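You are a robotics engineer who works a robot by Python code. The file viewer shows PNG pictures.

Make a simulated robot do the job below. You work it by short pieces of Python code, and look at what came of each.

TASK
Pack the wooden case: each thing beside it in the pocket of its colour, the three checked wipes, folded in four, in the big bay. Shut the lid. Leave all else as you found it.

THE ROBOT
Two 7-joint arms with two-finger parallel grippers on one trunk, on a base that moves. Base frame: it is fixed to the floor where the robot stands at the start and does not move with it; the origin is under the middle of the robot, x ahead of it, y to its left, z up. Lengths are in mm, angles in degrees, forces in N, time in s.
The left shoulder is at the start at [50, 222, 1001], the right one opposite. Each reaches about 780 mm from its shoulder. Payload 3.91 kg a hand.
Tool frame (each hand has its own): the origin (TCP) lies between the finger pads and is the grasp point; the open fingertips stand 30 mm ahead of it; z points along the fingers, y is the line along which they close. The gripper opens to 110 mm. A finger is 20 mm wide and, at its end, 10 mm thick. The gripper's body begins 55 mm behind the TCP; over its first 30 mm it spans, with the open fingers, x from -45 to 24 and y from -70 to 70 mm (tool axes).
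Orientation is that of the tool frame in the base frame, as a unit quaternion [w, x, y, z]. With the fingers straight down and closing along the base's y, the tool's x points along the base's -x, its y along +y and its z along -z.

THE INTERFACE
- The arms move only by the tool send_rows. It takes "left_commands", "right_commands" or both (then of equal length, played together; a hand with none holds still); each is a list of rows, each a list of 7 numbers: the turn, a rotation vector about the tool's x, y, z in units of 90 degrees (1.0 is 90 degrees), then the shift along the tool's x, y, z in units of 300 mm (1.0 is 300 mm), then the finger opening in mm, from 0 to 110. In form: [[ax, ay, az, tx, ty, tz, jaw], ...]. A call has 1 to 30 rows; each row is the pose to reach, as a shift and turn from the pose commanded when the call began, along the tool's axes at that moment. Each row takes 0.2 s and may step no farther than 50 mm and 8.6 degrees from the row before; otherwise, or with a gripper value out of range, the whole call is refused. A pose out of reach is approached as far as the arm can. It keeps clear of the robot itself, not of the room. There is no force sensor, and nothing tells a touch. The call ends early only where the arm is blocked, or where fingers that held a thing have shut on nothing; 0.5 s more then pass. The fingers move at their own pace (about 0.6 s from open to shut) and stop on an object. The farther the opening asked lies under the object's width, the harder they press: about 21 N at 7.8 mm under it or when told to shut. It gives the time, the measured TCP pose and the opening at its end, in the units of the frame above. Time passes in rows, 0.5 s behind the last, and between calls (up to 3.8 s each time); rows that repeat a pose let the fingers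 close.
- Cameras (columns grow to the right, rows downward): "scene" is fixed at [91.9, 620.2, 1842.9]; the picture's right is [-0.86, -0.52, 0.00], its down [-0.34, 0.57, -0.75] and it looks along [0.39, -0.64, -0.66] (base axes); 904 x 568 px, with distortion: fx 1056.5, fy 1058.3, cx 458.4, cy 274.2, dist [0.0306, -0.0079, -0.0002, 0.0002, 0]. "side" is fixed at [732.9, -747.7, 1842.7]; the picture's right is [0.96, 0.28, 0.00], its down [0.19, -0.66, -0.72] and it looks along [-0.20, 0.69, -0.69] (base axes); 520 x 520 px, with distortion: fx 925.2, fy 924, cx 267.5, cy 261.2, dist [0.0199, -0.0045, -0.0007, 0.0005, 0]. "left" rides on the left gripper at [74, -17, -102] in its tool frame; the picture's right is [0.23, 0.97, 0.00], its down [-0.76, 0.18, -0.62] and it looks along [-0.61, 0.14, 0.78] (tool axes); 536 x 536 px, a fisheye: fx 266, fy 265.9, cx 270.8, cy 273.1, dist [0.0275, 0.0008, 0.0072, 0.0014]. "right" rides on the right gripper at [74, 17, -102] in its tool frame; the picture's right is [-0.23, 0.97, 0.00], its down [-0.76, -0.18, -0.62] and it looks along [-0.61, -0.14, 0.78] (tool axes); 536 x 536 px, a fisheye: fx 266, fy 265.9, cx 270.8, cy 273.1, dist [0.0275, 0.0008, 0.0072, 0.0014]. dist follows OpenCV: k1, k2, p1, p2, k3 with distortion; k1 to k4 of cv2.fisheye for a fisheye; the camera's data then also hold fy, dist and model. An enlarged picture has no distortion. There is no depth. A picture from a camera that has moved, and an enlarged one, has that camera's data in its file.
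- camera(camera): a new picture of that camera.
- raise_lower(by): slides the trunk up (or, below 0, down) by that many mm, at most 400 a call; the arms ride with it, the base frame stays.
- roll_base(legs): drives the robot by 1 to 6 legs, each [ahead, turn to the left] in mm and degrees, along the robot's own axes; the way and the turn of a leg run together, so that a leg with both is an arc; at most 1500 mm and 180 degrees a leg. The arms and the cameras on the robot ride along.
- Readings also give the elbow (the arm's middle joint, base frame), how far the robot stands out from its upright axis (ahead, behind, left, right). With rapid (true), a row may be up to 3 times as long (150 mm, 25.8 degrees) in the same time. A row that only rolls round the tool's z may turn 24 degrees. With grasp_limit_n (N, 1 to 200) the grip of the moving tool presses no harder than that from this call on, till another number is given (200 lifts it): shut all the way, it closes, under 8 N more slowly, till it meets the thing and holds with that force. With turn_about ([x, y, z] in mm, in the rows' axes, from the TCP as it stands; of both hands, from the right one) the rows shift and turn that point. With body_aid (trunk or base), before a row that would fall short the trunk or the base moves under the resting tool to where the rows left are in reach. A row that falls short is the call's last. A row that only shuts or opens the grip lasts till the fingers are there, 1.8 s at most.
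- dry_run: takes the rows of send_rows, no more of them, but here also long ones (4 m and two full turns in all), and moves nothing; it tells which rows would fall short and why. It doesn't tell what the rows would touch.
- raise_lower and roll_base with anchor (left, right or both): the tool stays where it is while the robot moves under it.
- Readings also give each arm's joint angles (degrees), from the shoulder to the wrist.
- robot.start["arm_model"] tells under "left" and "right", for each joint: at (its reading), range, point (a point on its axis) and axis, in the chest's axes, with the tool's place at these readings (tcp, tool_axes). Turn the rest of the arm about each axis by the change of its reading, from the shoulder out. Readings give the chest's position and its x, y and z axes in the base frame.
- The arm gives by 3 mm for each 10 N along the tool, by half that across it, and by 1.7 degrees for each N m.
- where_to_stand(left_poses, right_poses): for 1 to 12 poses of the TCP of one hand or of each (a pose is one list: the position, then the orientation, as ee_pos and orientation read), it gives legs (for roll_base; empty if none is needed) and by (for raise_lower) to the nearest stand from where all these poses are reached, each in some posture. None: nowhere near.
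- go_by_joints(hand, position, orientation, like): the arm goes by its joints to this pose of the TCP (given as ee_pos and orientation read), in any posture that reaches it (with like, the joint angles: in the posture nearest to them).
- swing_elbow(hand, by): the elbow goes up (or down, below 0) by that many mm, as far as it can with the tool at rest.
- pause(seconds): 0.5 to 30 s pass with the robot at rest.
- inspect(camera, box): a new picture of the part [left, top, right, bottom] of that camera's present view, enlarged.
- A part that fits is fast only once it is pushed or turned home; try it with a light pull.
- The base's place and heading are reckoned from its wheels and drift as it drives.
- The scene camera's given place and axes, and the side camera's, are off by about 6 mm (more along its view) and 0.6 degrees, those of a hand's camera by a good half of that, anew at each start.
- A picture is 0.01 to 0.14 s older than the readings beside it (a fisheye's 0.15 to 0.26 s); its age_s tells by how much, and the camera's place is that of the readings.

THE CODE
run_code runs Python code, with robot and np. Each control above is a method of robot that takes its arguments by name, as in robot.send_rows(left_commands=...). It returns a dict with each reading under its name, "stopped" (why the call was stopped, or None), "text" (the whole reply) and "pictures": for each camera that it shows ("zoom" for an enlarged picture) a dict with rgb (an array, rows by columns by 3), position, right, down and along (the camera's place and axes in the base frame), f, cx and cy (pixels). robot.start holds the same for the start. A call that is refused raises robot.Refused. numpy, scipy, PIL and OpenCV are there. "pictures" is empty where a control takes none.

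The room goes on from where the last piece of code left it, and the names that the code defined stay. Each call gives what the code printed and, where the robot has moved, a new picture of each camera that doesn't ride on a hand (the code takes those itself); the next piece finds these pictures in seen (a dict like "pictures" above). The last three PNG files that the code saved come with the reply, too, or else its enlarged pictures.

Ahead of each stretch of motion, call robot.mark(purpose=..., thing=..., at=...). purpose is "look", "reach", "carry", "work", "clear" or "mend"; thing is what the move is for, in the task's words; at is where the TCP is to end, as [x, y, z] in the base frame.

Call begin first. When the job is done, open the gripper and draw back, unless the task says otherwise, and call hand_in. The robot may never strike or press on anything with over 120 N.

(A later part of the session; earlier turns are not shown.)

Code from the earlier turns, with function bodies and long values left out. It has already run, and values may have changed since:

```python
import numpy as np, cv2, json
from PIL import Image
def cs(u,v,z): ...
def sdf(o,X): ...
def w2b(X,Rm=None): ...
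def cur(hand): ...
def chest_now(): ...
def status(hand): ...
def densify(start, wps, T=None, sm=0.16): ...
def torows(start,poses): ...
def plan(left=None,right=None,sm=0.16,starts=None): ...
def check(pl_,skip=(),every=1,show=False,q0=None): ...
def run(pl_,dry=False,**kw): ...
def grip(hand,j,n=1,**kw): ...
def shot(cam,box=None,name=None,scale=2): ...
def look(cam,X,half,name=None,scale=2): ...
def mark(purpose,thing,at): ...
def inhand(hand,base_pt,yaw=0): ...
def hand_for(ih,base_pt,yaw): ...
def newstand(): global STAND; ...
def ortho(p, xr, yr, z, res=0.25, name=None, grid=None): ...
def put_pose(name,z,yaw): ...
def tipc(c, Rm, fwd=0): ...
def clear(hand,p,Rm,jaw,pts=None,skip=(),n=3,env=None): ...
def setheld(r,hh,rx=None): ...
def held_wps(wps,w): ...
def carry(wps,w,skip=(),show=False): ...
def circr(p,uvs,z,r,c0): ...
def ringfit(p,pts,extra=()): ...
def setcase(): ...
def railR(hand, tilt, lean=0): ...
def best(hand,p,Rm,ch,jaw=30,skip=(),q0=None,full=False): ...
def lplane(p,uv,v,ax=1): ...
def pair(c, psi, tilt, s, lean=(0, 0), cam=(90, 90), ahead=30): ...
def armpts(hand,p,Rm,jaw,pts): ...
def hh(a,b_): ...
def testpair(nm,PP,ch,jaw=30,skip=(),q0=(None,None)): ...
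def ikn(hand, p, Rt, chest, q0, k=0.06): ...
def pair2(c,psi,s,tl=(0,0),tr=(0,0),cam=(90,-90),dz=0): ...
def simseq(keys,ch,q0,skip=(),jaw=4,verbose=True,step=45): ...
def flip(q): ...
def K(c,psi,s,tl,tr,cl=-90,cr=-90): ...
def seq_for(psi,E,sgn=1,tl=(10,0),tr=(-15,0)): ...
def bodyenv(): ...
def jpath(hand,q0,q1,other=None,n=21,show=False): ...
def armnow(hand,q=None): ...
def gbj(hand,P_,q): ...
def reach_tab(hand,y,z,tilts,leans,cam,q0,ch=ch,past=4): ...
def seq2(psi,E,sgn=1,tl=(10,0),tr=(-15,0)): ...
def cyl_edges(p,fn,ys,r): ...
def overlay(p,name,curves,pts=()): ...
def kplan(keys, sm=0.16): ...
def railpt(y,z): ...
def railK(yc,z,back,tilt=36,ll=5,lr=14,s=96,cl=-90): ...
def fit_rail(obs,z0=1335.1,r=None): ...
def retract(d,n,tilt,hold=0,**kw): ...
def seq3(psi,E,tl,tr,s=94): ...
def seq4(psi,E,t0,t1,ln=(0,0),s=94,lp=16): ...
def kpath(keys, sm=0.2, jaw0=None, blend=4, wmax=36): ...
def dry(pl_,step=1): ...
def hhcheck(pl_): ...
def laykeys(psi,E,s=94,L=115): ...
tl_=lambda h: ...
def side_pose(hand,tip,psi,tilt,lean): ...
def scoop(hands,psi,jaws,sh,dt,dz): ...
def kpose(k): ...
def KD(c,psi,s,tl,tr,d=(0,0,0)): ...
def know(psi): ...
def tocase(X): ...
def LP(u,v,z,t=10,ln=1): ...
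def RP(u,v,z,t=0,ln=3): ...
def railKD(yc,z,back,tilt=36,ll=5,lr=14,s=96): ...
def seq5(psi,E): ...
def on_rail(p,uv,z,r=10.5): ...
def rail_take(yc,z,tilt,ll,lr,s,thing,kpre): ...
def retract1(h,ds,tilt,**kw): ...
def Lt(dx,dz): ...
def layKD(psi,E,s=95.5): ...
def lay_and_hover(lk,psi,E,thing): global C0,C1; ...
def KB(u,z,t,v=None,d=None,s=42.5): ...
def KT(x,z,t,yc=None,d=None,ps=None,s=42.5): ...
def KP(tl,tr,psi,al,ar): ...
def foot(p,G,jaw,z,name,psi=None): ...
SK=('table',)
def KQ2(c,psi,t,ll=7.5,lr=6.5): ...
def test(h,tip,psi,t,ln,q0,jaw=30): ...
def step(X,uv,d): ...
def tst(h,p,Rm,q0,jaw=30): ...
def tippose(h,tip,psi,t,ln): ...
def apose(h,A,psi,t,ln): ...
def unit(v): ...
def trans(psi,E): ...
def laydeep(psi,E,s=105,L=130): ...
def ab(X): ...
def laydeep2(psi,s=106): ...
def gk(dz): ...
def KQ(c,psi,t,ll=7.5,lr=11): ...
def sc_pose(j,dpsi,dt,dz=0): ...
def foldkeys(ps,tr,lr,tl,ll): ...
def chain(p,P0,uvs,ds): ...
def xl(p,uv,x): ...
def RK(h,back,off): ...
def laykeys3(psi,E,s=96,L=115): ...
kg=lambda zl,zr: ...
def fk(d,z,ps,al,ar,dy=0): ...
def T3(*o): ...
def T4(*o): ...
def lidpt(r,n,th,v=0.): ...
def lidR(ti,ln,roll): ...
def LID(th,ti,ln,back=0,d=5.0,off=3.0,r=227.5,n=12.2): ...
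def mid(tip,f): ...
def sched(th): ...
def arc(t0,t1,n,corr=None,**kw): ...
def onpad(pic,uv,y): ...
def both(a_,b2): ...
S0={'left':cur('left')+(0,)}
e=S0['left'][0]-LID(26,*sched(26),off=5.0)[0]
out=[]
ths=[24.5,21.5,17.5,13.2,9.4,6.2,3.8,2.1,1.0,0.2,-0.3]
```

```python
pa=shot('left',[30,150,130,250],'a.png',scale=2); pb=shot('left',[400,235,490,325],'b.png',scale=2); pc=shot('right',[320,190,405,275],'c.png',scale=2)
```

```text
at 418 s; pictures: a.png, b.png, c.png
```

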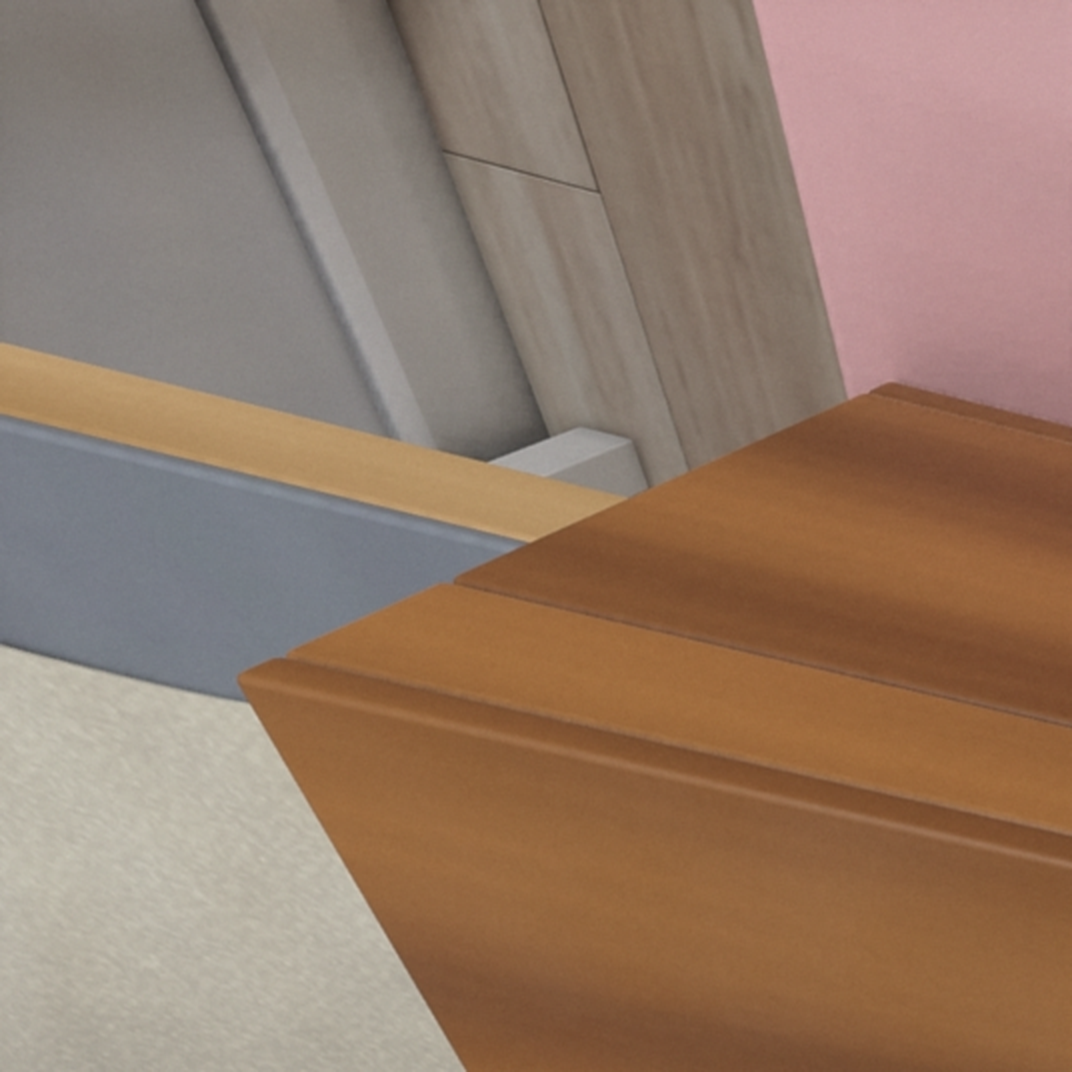

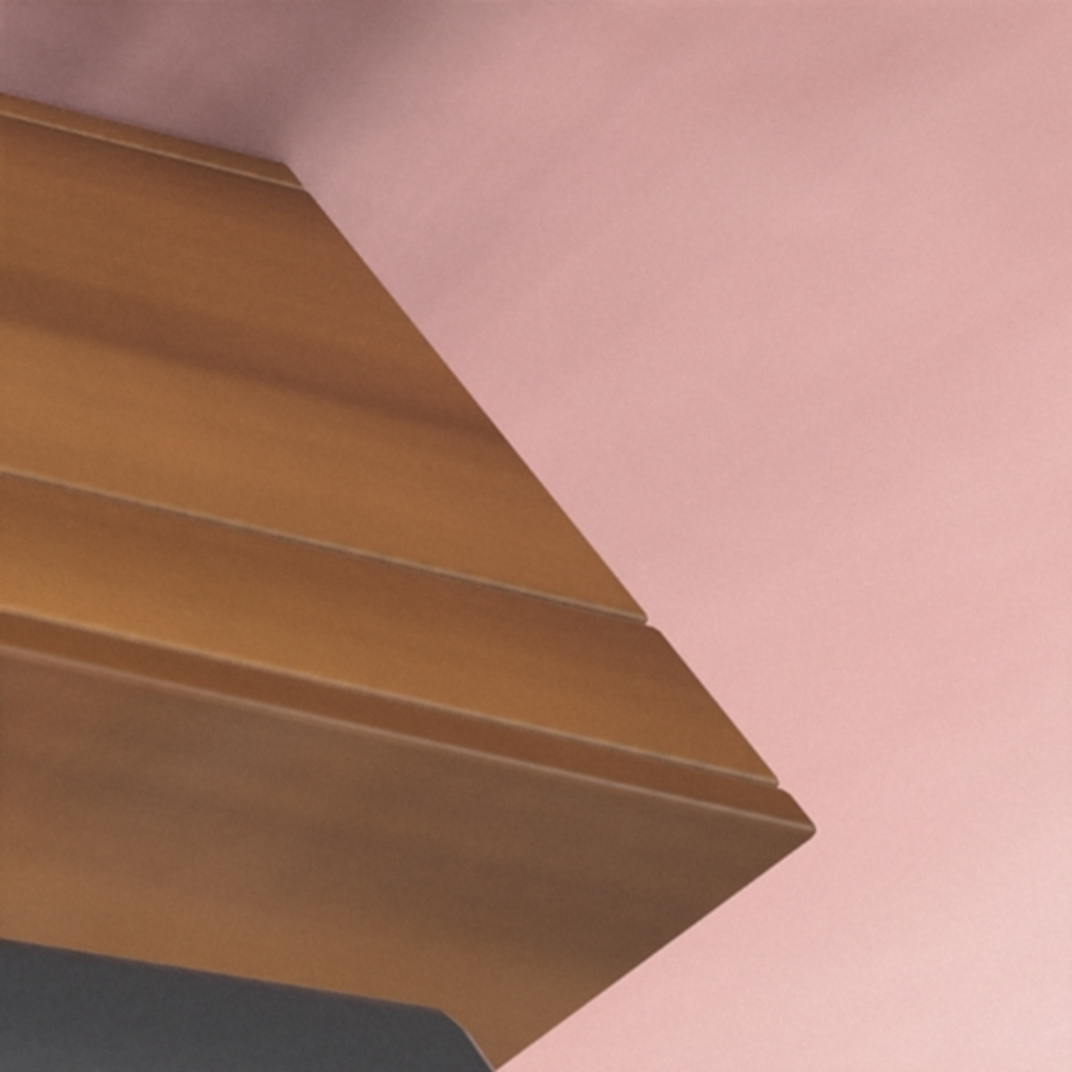

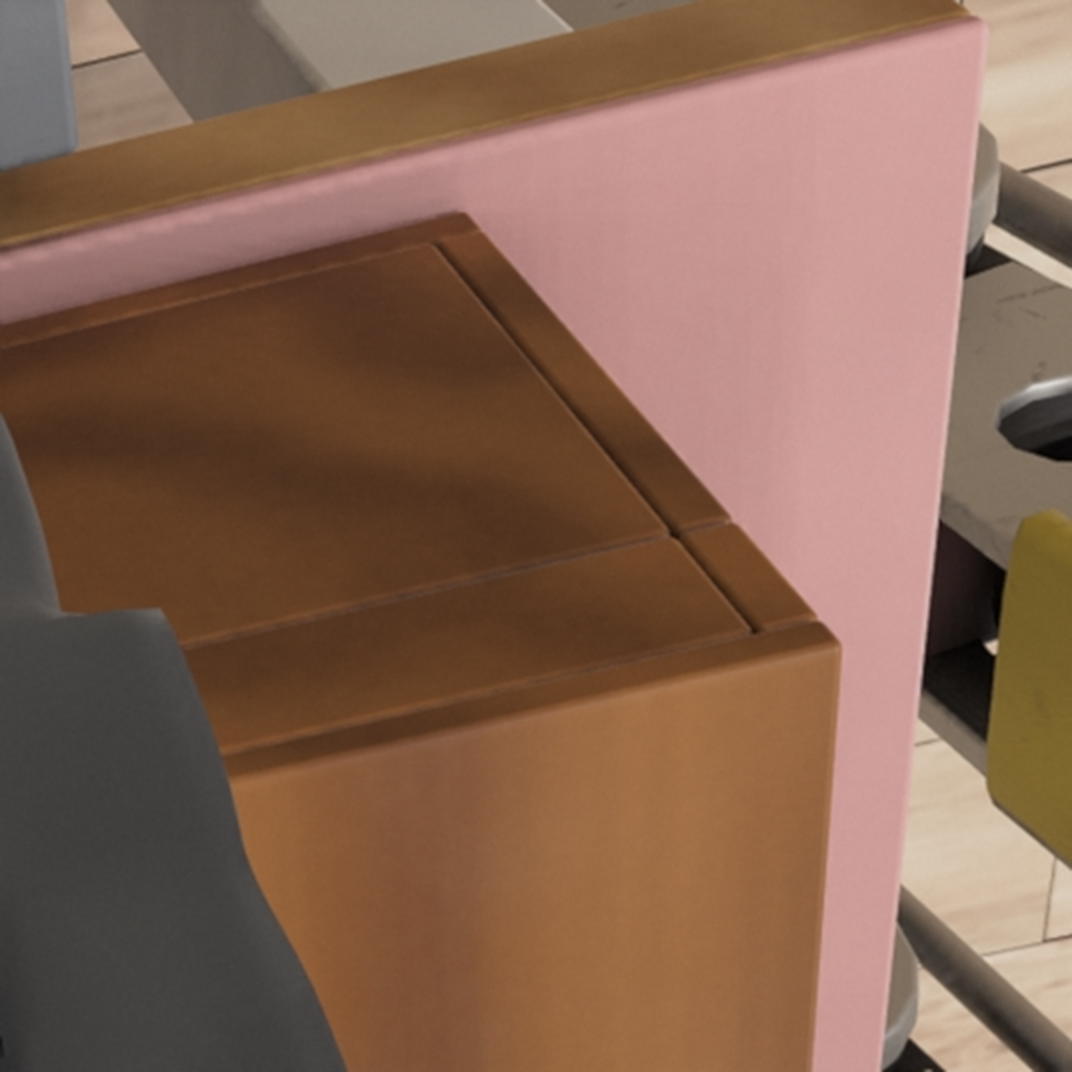

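```python
p,Rm=cur('left'); S0={'left':(p,Rm,50.)}
def mv(tip,ti,ln): R_=lidR(ti,ln,0); return np.array(tip,float)-30*R_[:,2],R_
WL=[(p+[0,0,2.5],Rm,68,6),(p+[-3,0,10],Rm,72,40),mv((478,-85,925),4,4)+(76,120),mv((530,20,1000),6,5)+(80,200),mv((590,230,1010),6,3)+(80,200)]
pl=plan(left=WL,sm=0.16,starts=S0); pl[1]['left']=[(a_,b2,max(j,66.)) for a_,b2,j in pl[1]['left']]
check(pl,skip=SK)
mark('clear','lid of the wooden case',WL[-1][0]); r=run(pl,grasp_limit_n=200)
pc=shot('right',[320,190,405,275],'a.png',scale=2); pd=shot('left',name='b.png',scale=2); pe=look('scene',cs(0,0,850),130,'c.png',scale=1)
```

```text
left 17 rows; worst [((11.6, 'fing', 'cF'), 0), ((12.9, 'fing', 'cF'), 1), ((16.8, 'fing', 'cF'), 2)] end q [ 81.  53. -82. 135.  81. -90.  81.]
left err [-111.2 -317.5 -115.8] deg [-0.9  2.8 -0. ]
left p [475.6 -86.  924. ] tip [477.3 -87.9 894.1] z [ 0.06 -0.07 -1.  ] y [-0.03  1.   -0.07] grip 75.1 q [67.5, -15.9, -101.6, 99.0, 63.4, -86.7, 117.4] elb [571.0, 197.0, 1128.0] chest [268.9, 61.4, 1239.0] t 419.7
at 420 s; pictures: scene, side, a.png, b.png, c.png
```

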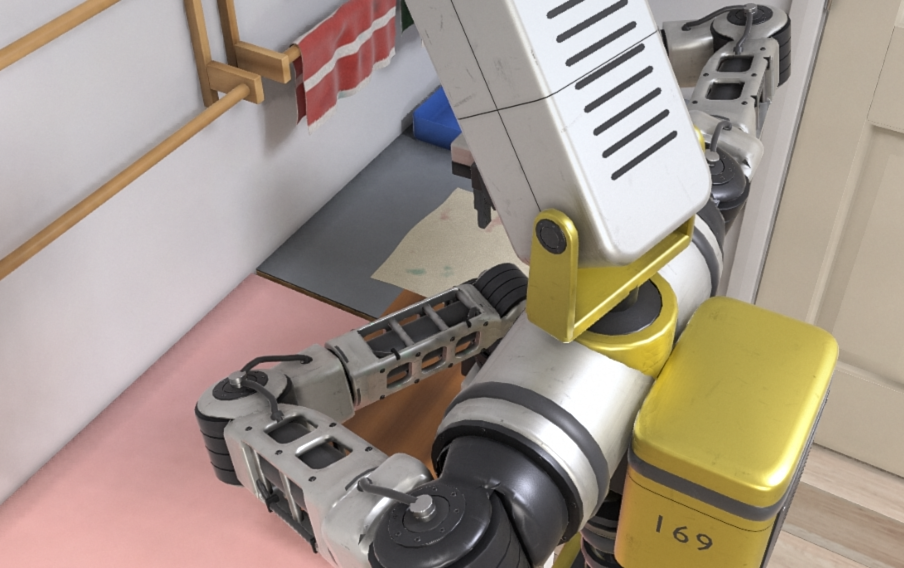

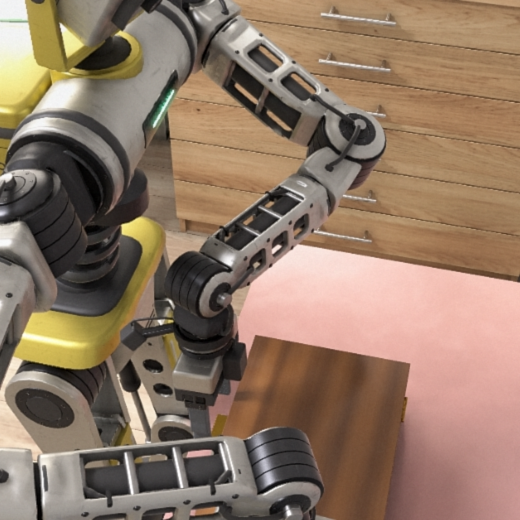

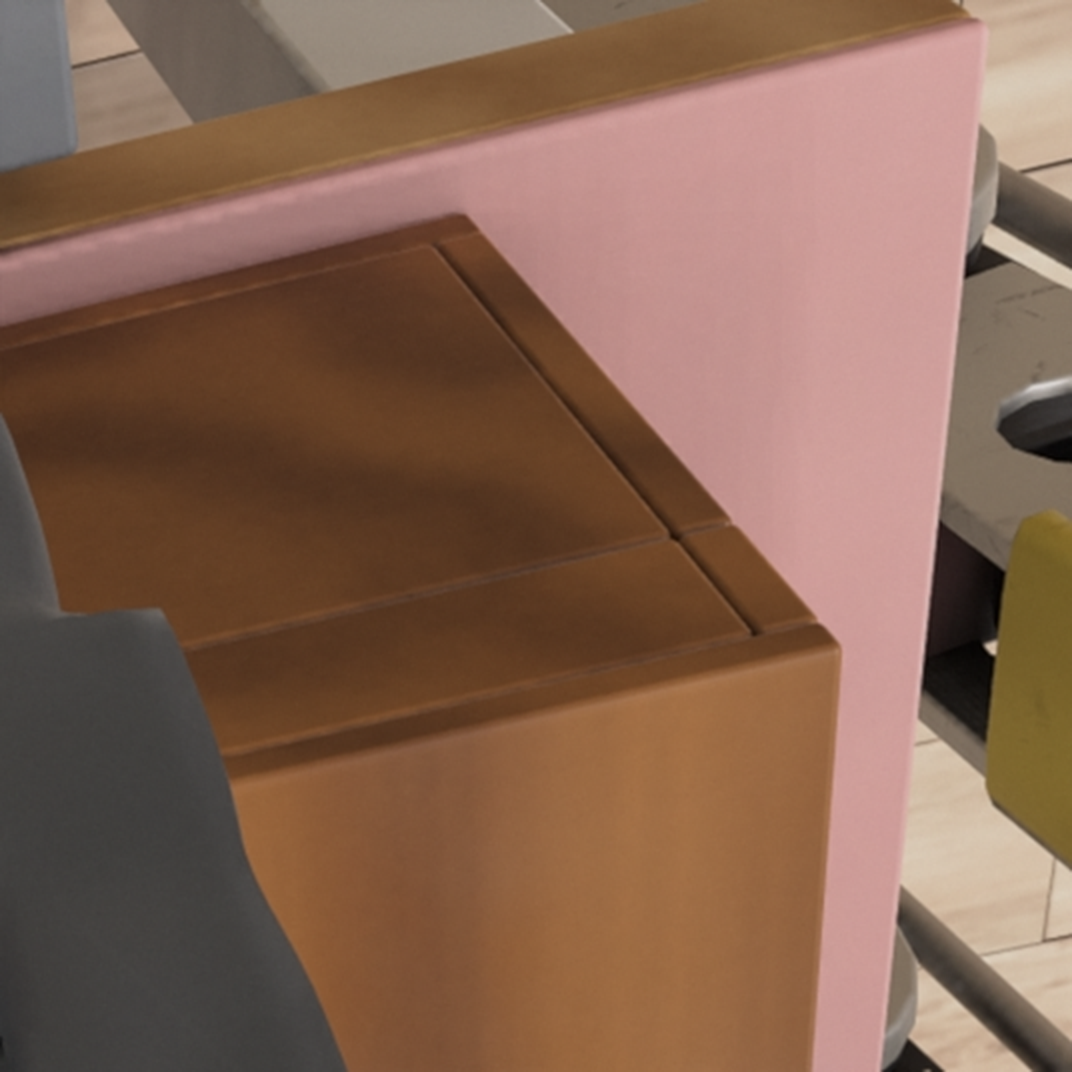

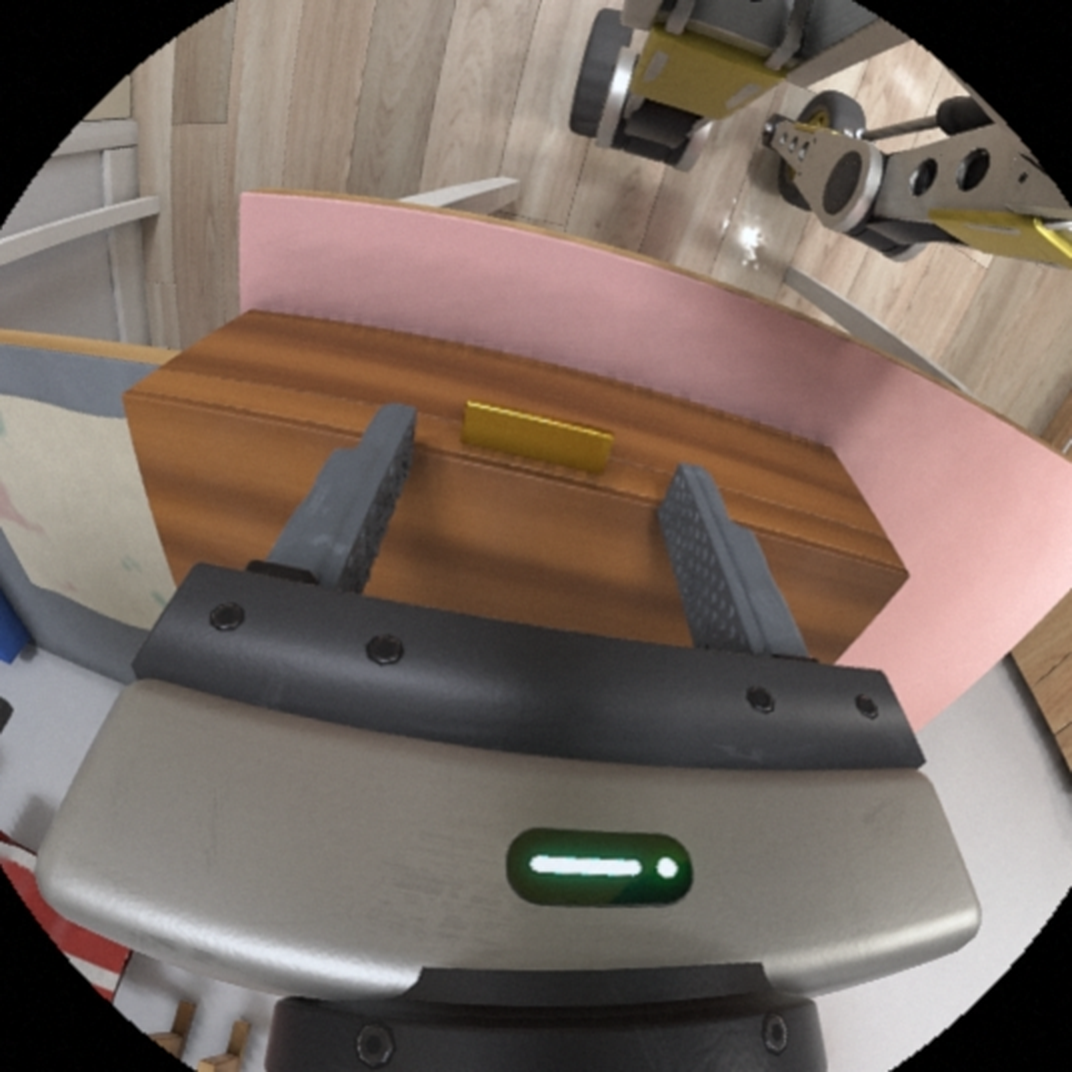

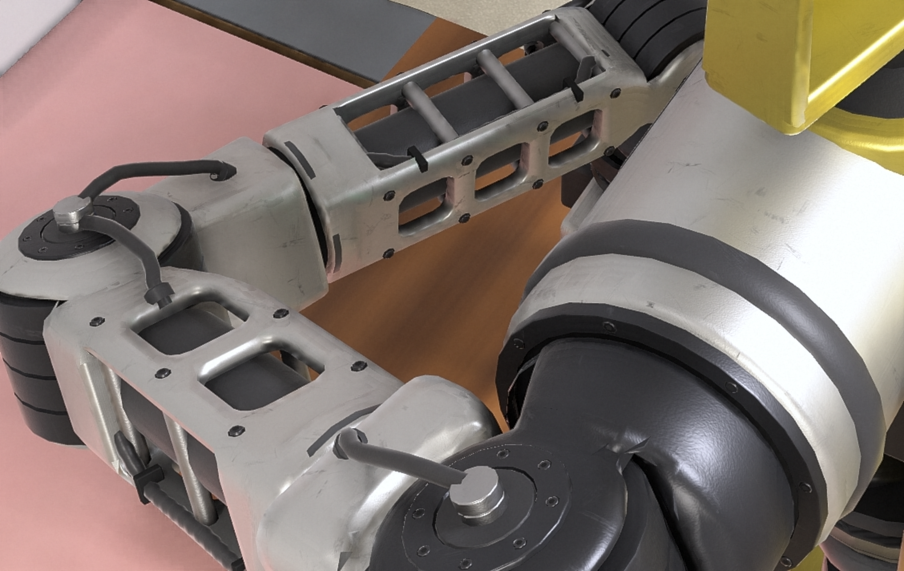

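```python
print(r['text'][:700])
WL=[mv((505,-78,915),3,5)+(80,100),mv((560,-10,975),4,5)+(80,200),mv((630,220,1000),4,3)+(80,200)]
pl=plan(left=WL,sm=0.16); check(pl,skip=SK); dry(pl)
```

```text
time: 419.7
left_ee_pos: [477.4, -84.2, 924.0]
left_orientation: [0.028, -0.02, 0.999, -0.033]
left_grip_width: 75.1
left_joint angles: [67.5, -15.9, -101.6, 99.0, 63.4, -86.7, 117.4]
left_elbow: [571.0, 197.0, 1128.0]
left hand out of reach, approached as far as the arm can: row 5 (row 5: the arm would meet the robot's body; short by 6.0 mm and 0.0 degrees)
right_ee_pos: [619.8, -326.5, 995.4]
right_orientation: [0.018, 0.722, -0.692, -0.017]
right_grip_width: 36.7
right_joint angles: [103.8, 87.2, -115.0, 115.0, 87.2, -82.1, -62.1]
right_elbow: [375.0, -453.0, 1239.0]
left joints allow a turn about the tool's z of: [0.0, -80.0]
trunk travel left (down, up): [-481.0, 1.0]
robot x, y, headin
left 13 rows; worst [((41.6, 'fing', 'cF'), 0), ((50.7, 'fing', 'cF'), 1), ((66.3, 'fing', 'cF'), 2)] end q [ 81.  48. -85. 124.  82. -88.  75.]
every row is in reach
at 420 s; pictures: scene, side
```

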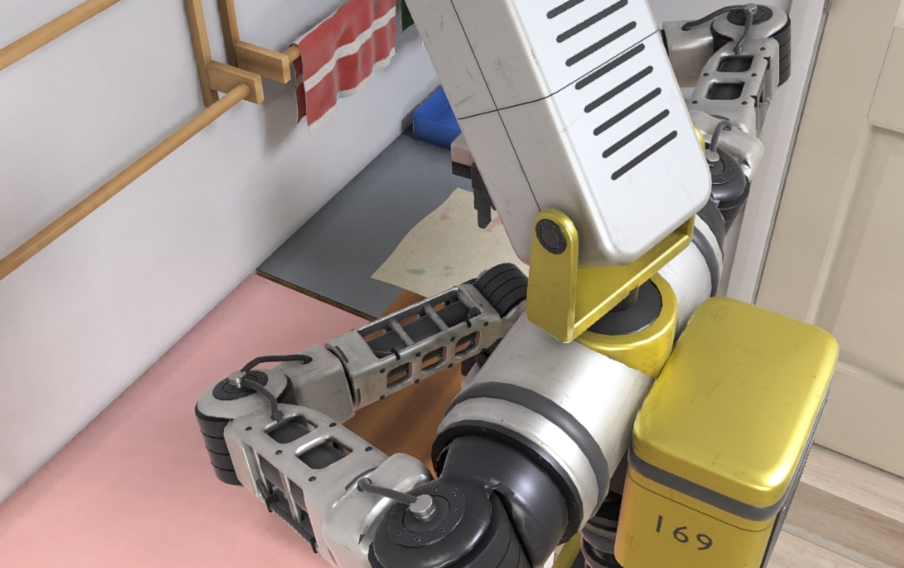

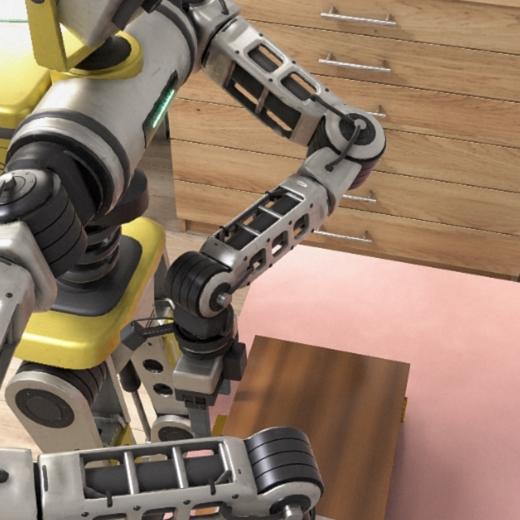

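```python
mark('clear','lid of the wooden case',WL[-1][0]); r=run(pl); print(r['stopped'])
pd=shot('left',name='a.png',scale=2); pe=look('scene',cs(0,0,850),130,'b.png',scale=1); pr=shot('right',name='c.png',scale=2)
```

```text
left err [ 0.9 -0.  -0.4] deg [-0.3  0.  -0.3]
left p [ 628.7  221.5 1029.5] tip [630.9 219.8 999.6] z [ 0.07 -0.06 -1.  ] y [-0.02  1.   -0.06] grip 79.9 q [81.2, 48.4, -84.3, 124.1, 81.6, -88.3, 74.7] elb [510.0, 504.0, 1208.0] chest [268.9, 61.5, 1238.6] t 422.6
None
at 423 s; pictures: scene, side, a.png, b.png, c.png
```

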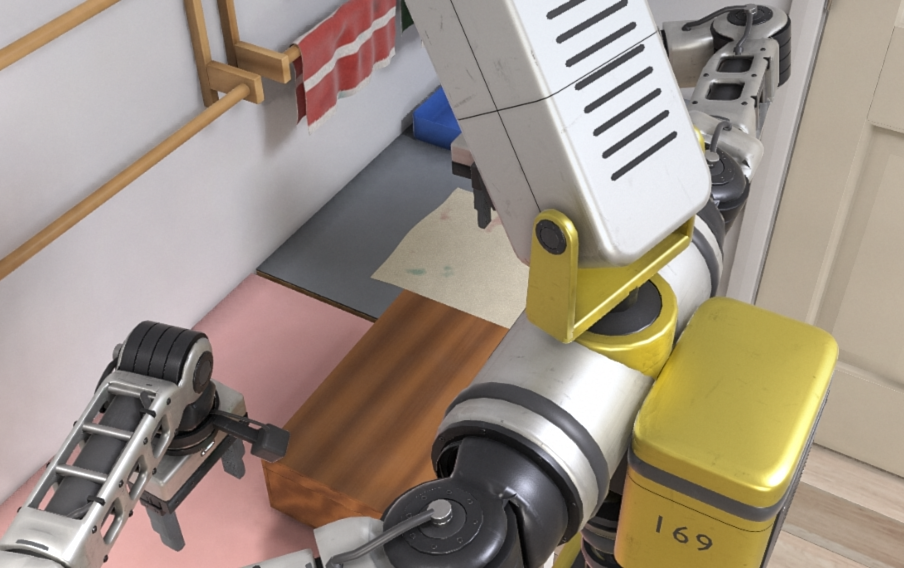

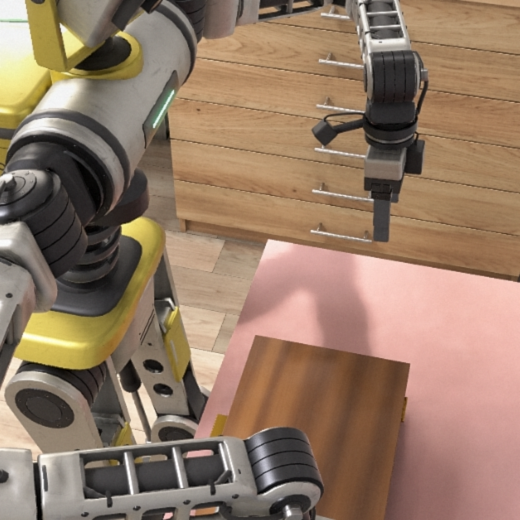

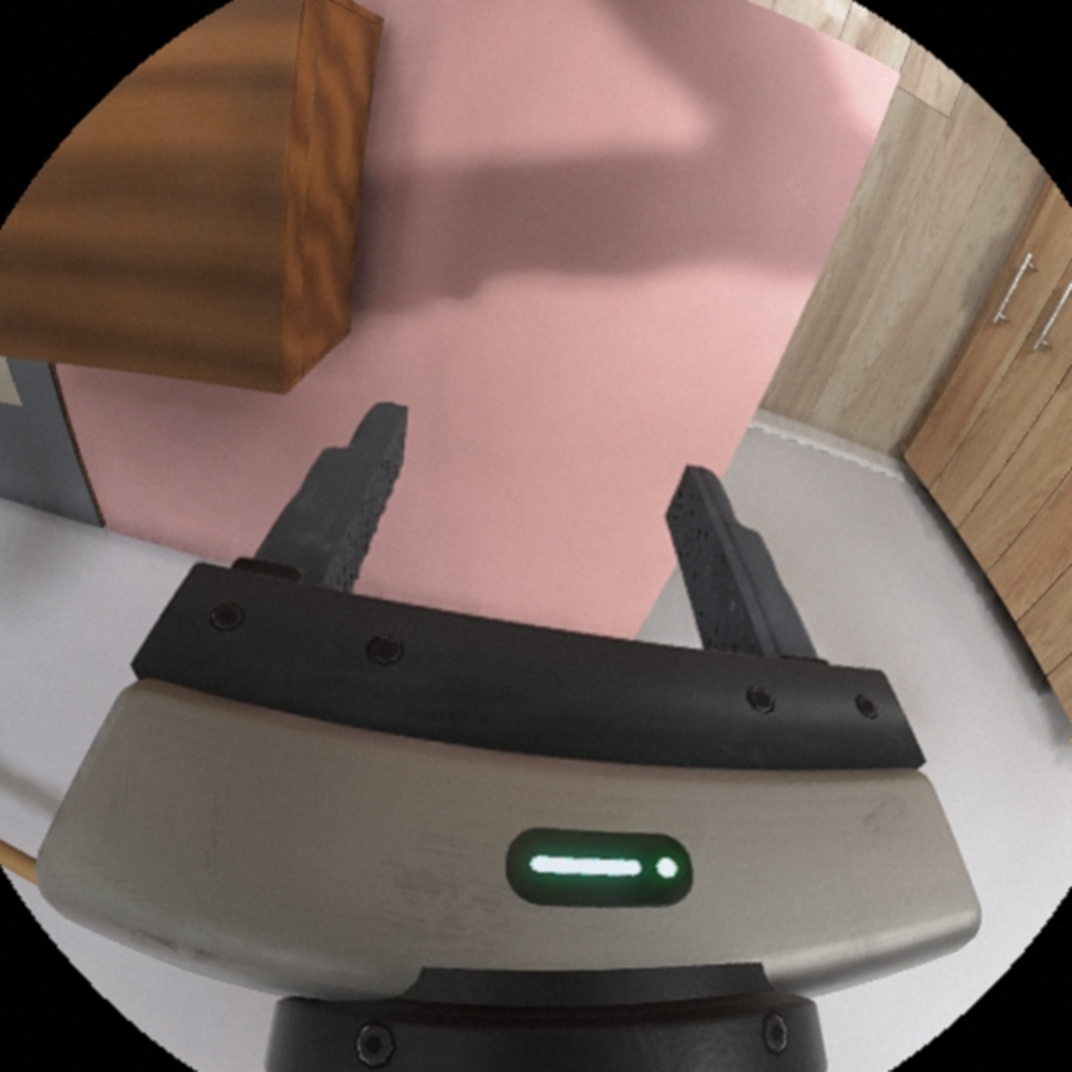

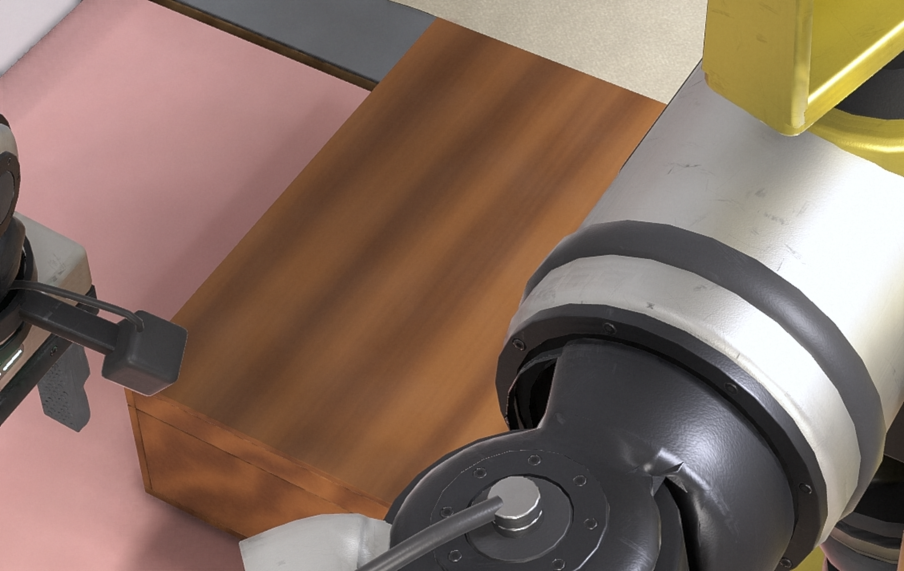

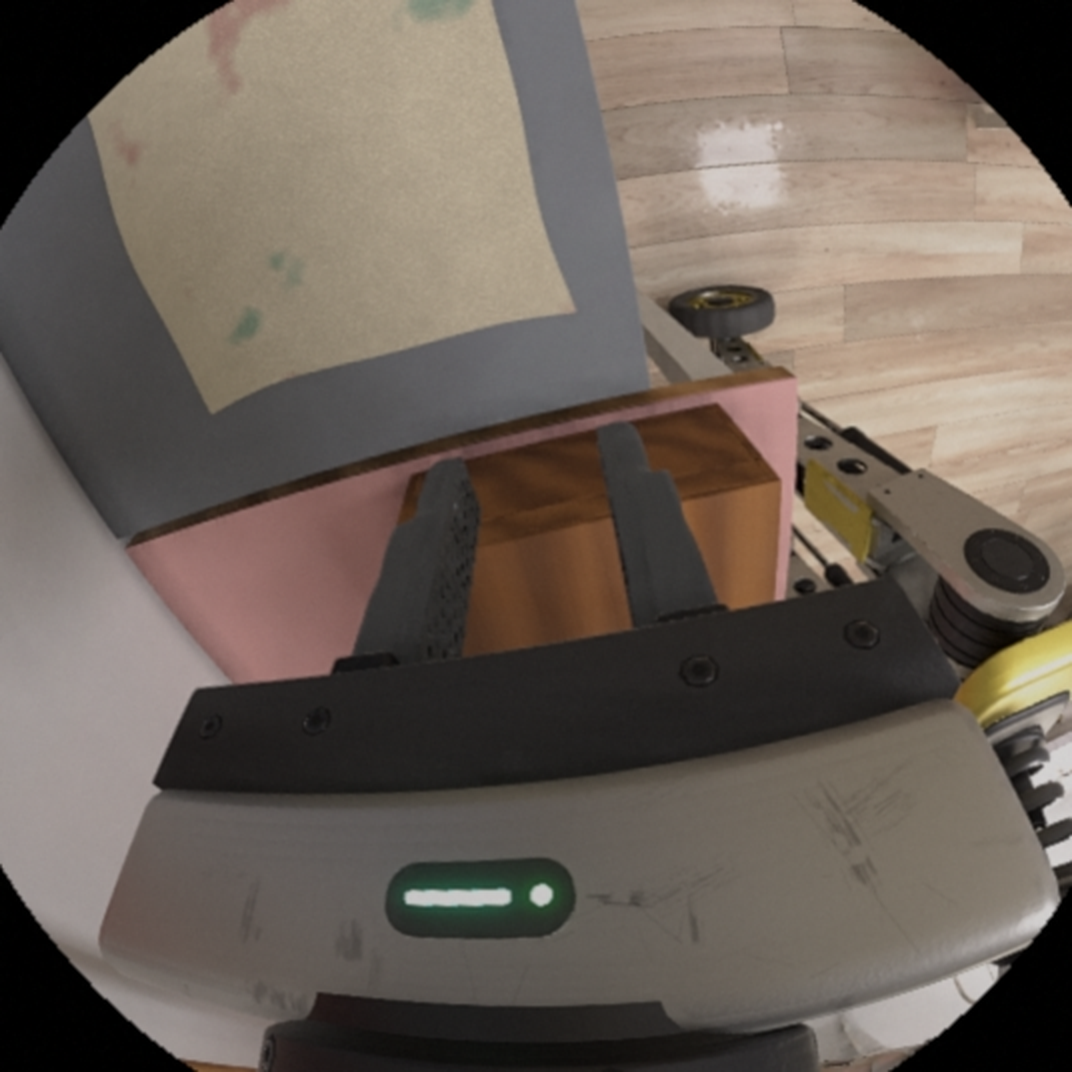

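```python
a0=robot.start['pictures']['scene']['rgb']; a1=robot.camera(camera='scene')['pictures']['scene']['rgb']
Image.fromarray(np.vstack([a0,a1])).save('a.png')
pz=shot('left',[120,0,215,205],'b.png',scale=2)
```

```text
at 423 s; pictures: a.png, b.png
```

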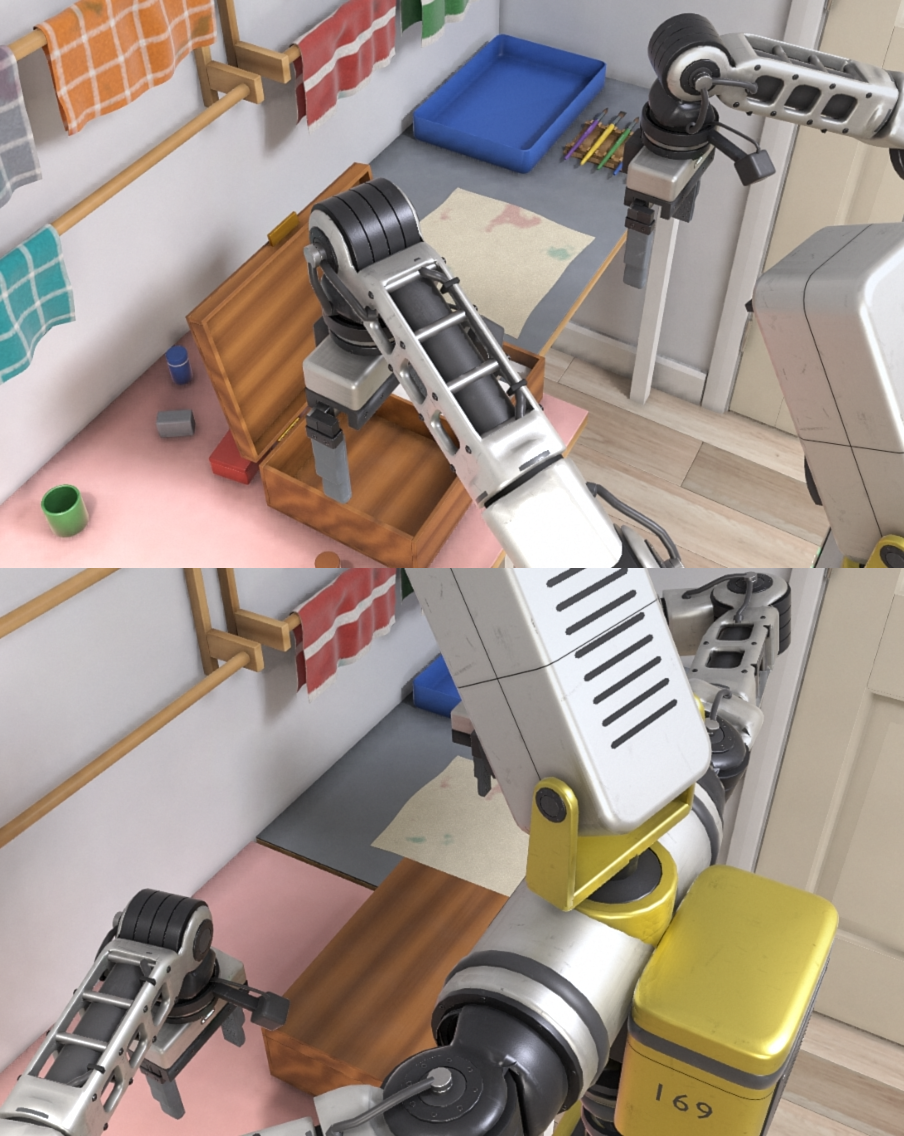

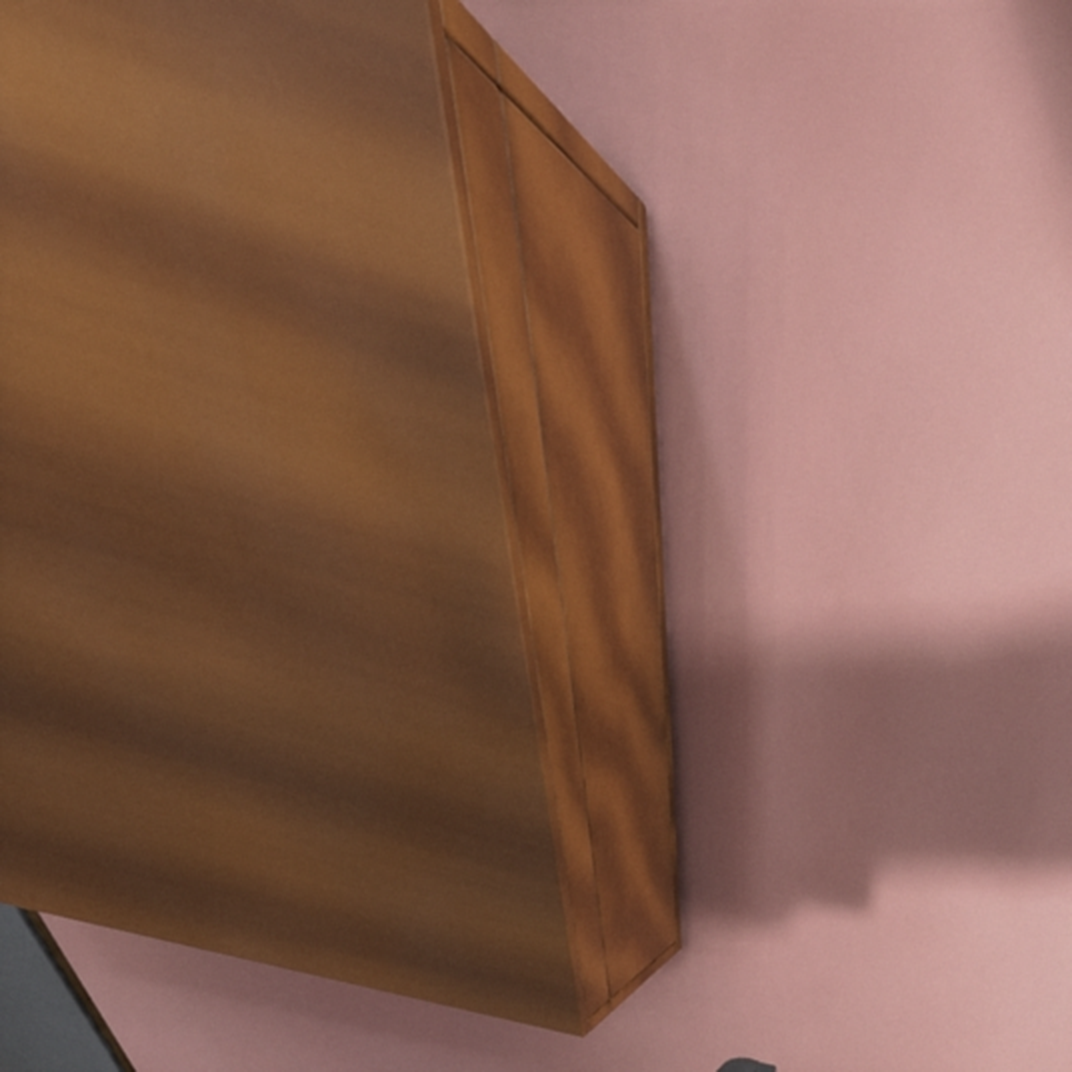

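Request:
hand_in()

```text
Handed in.
```

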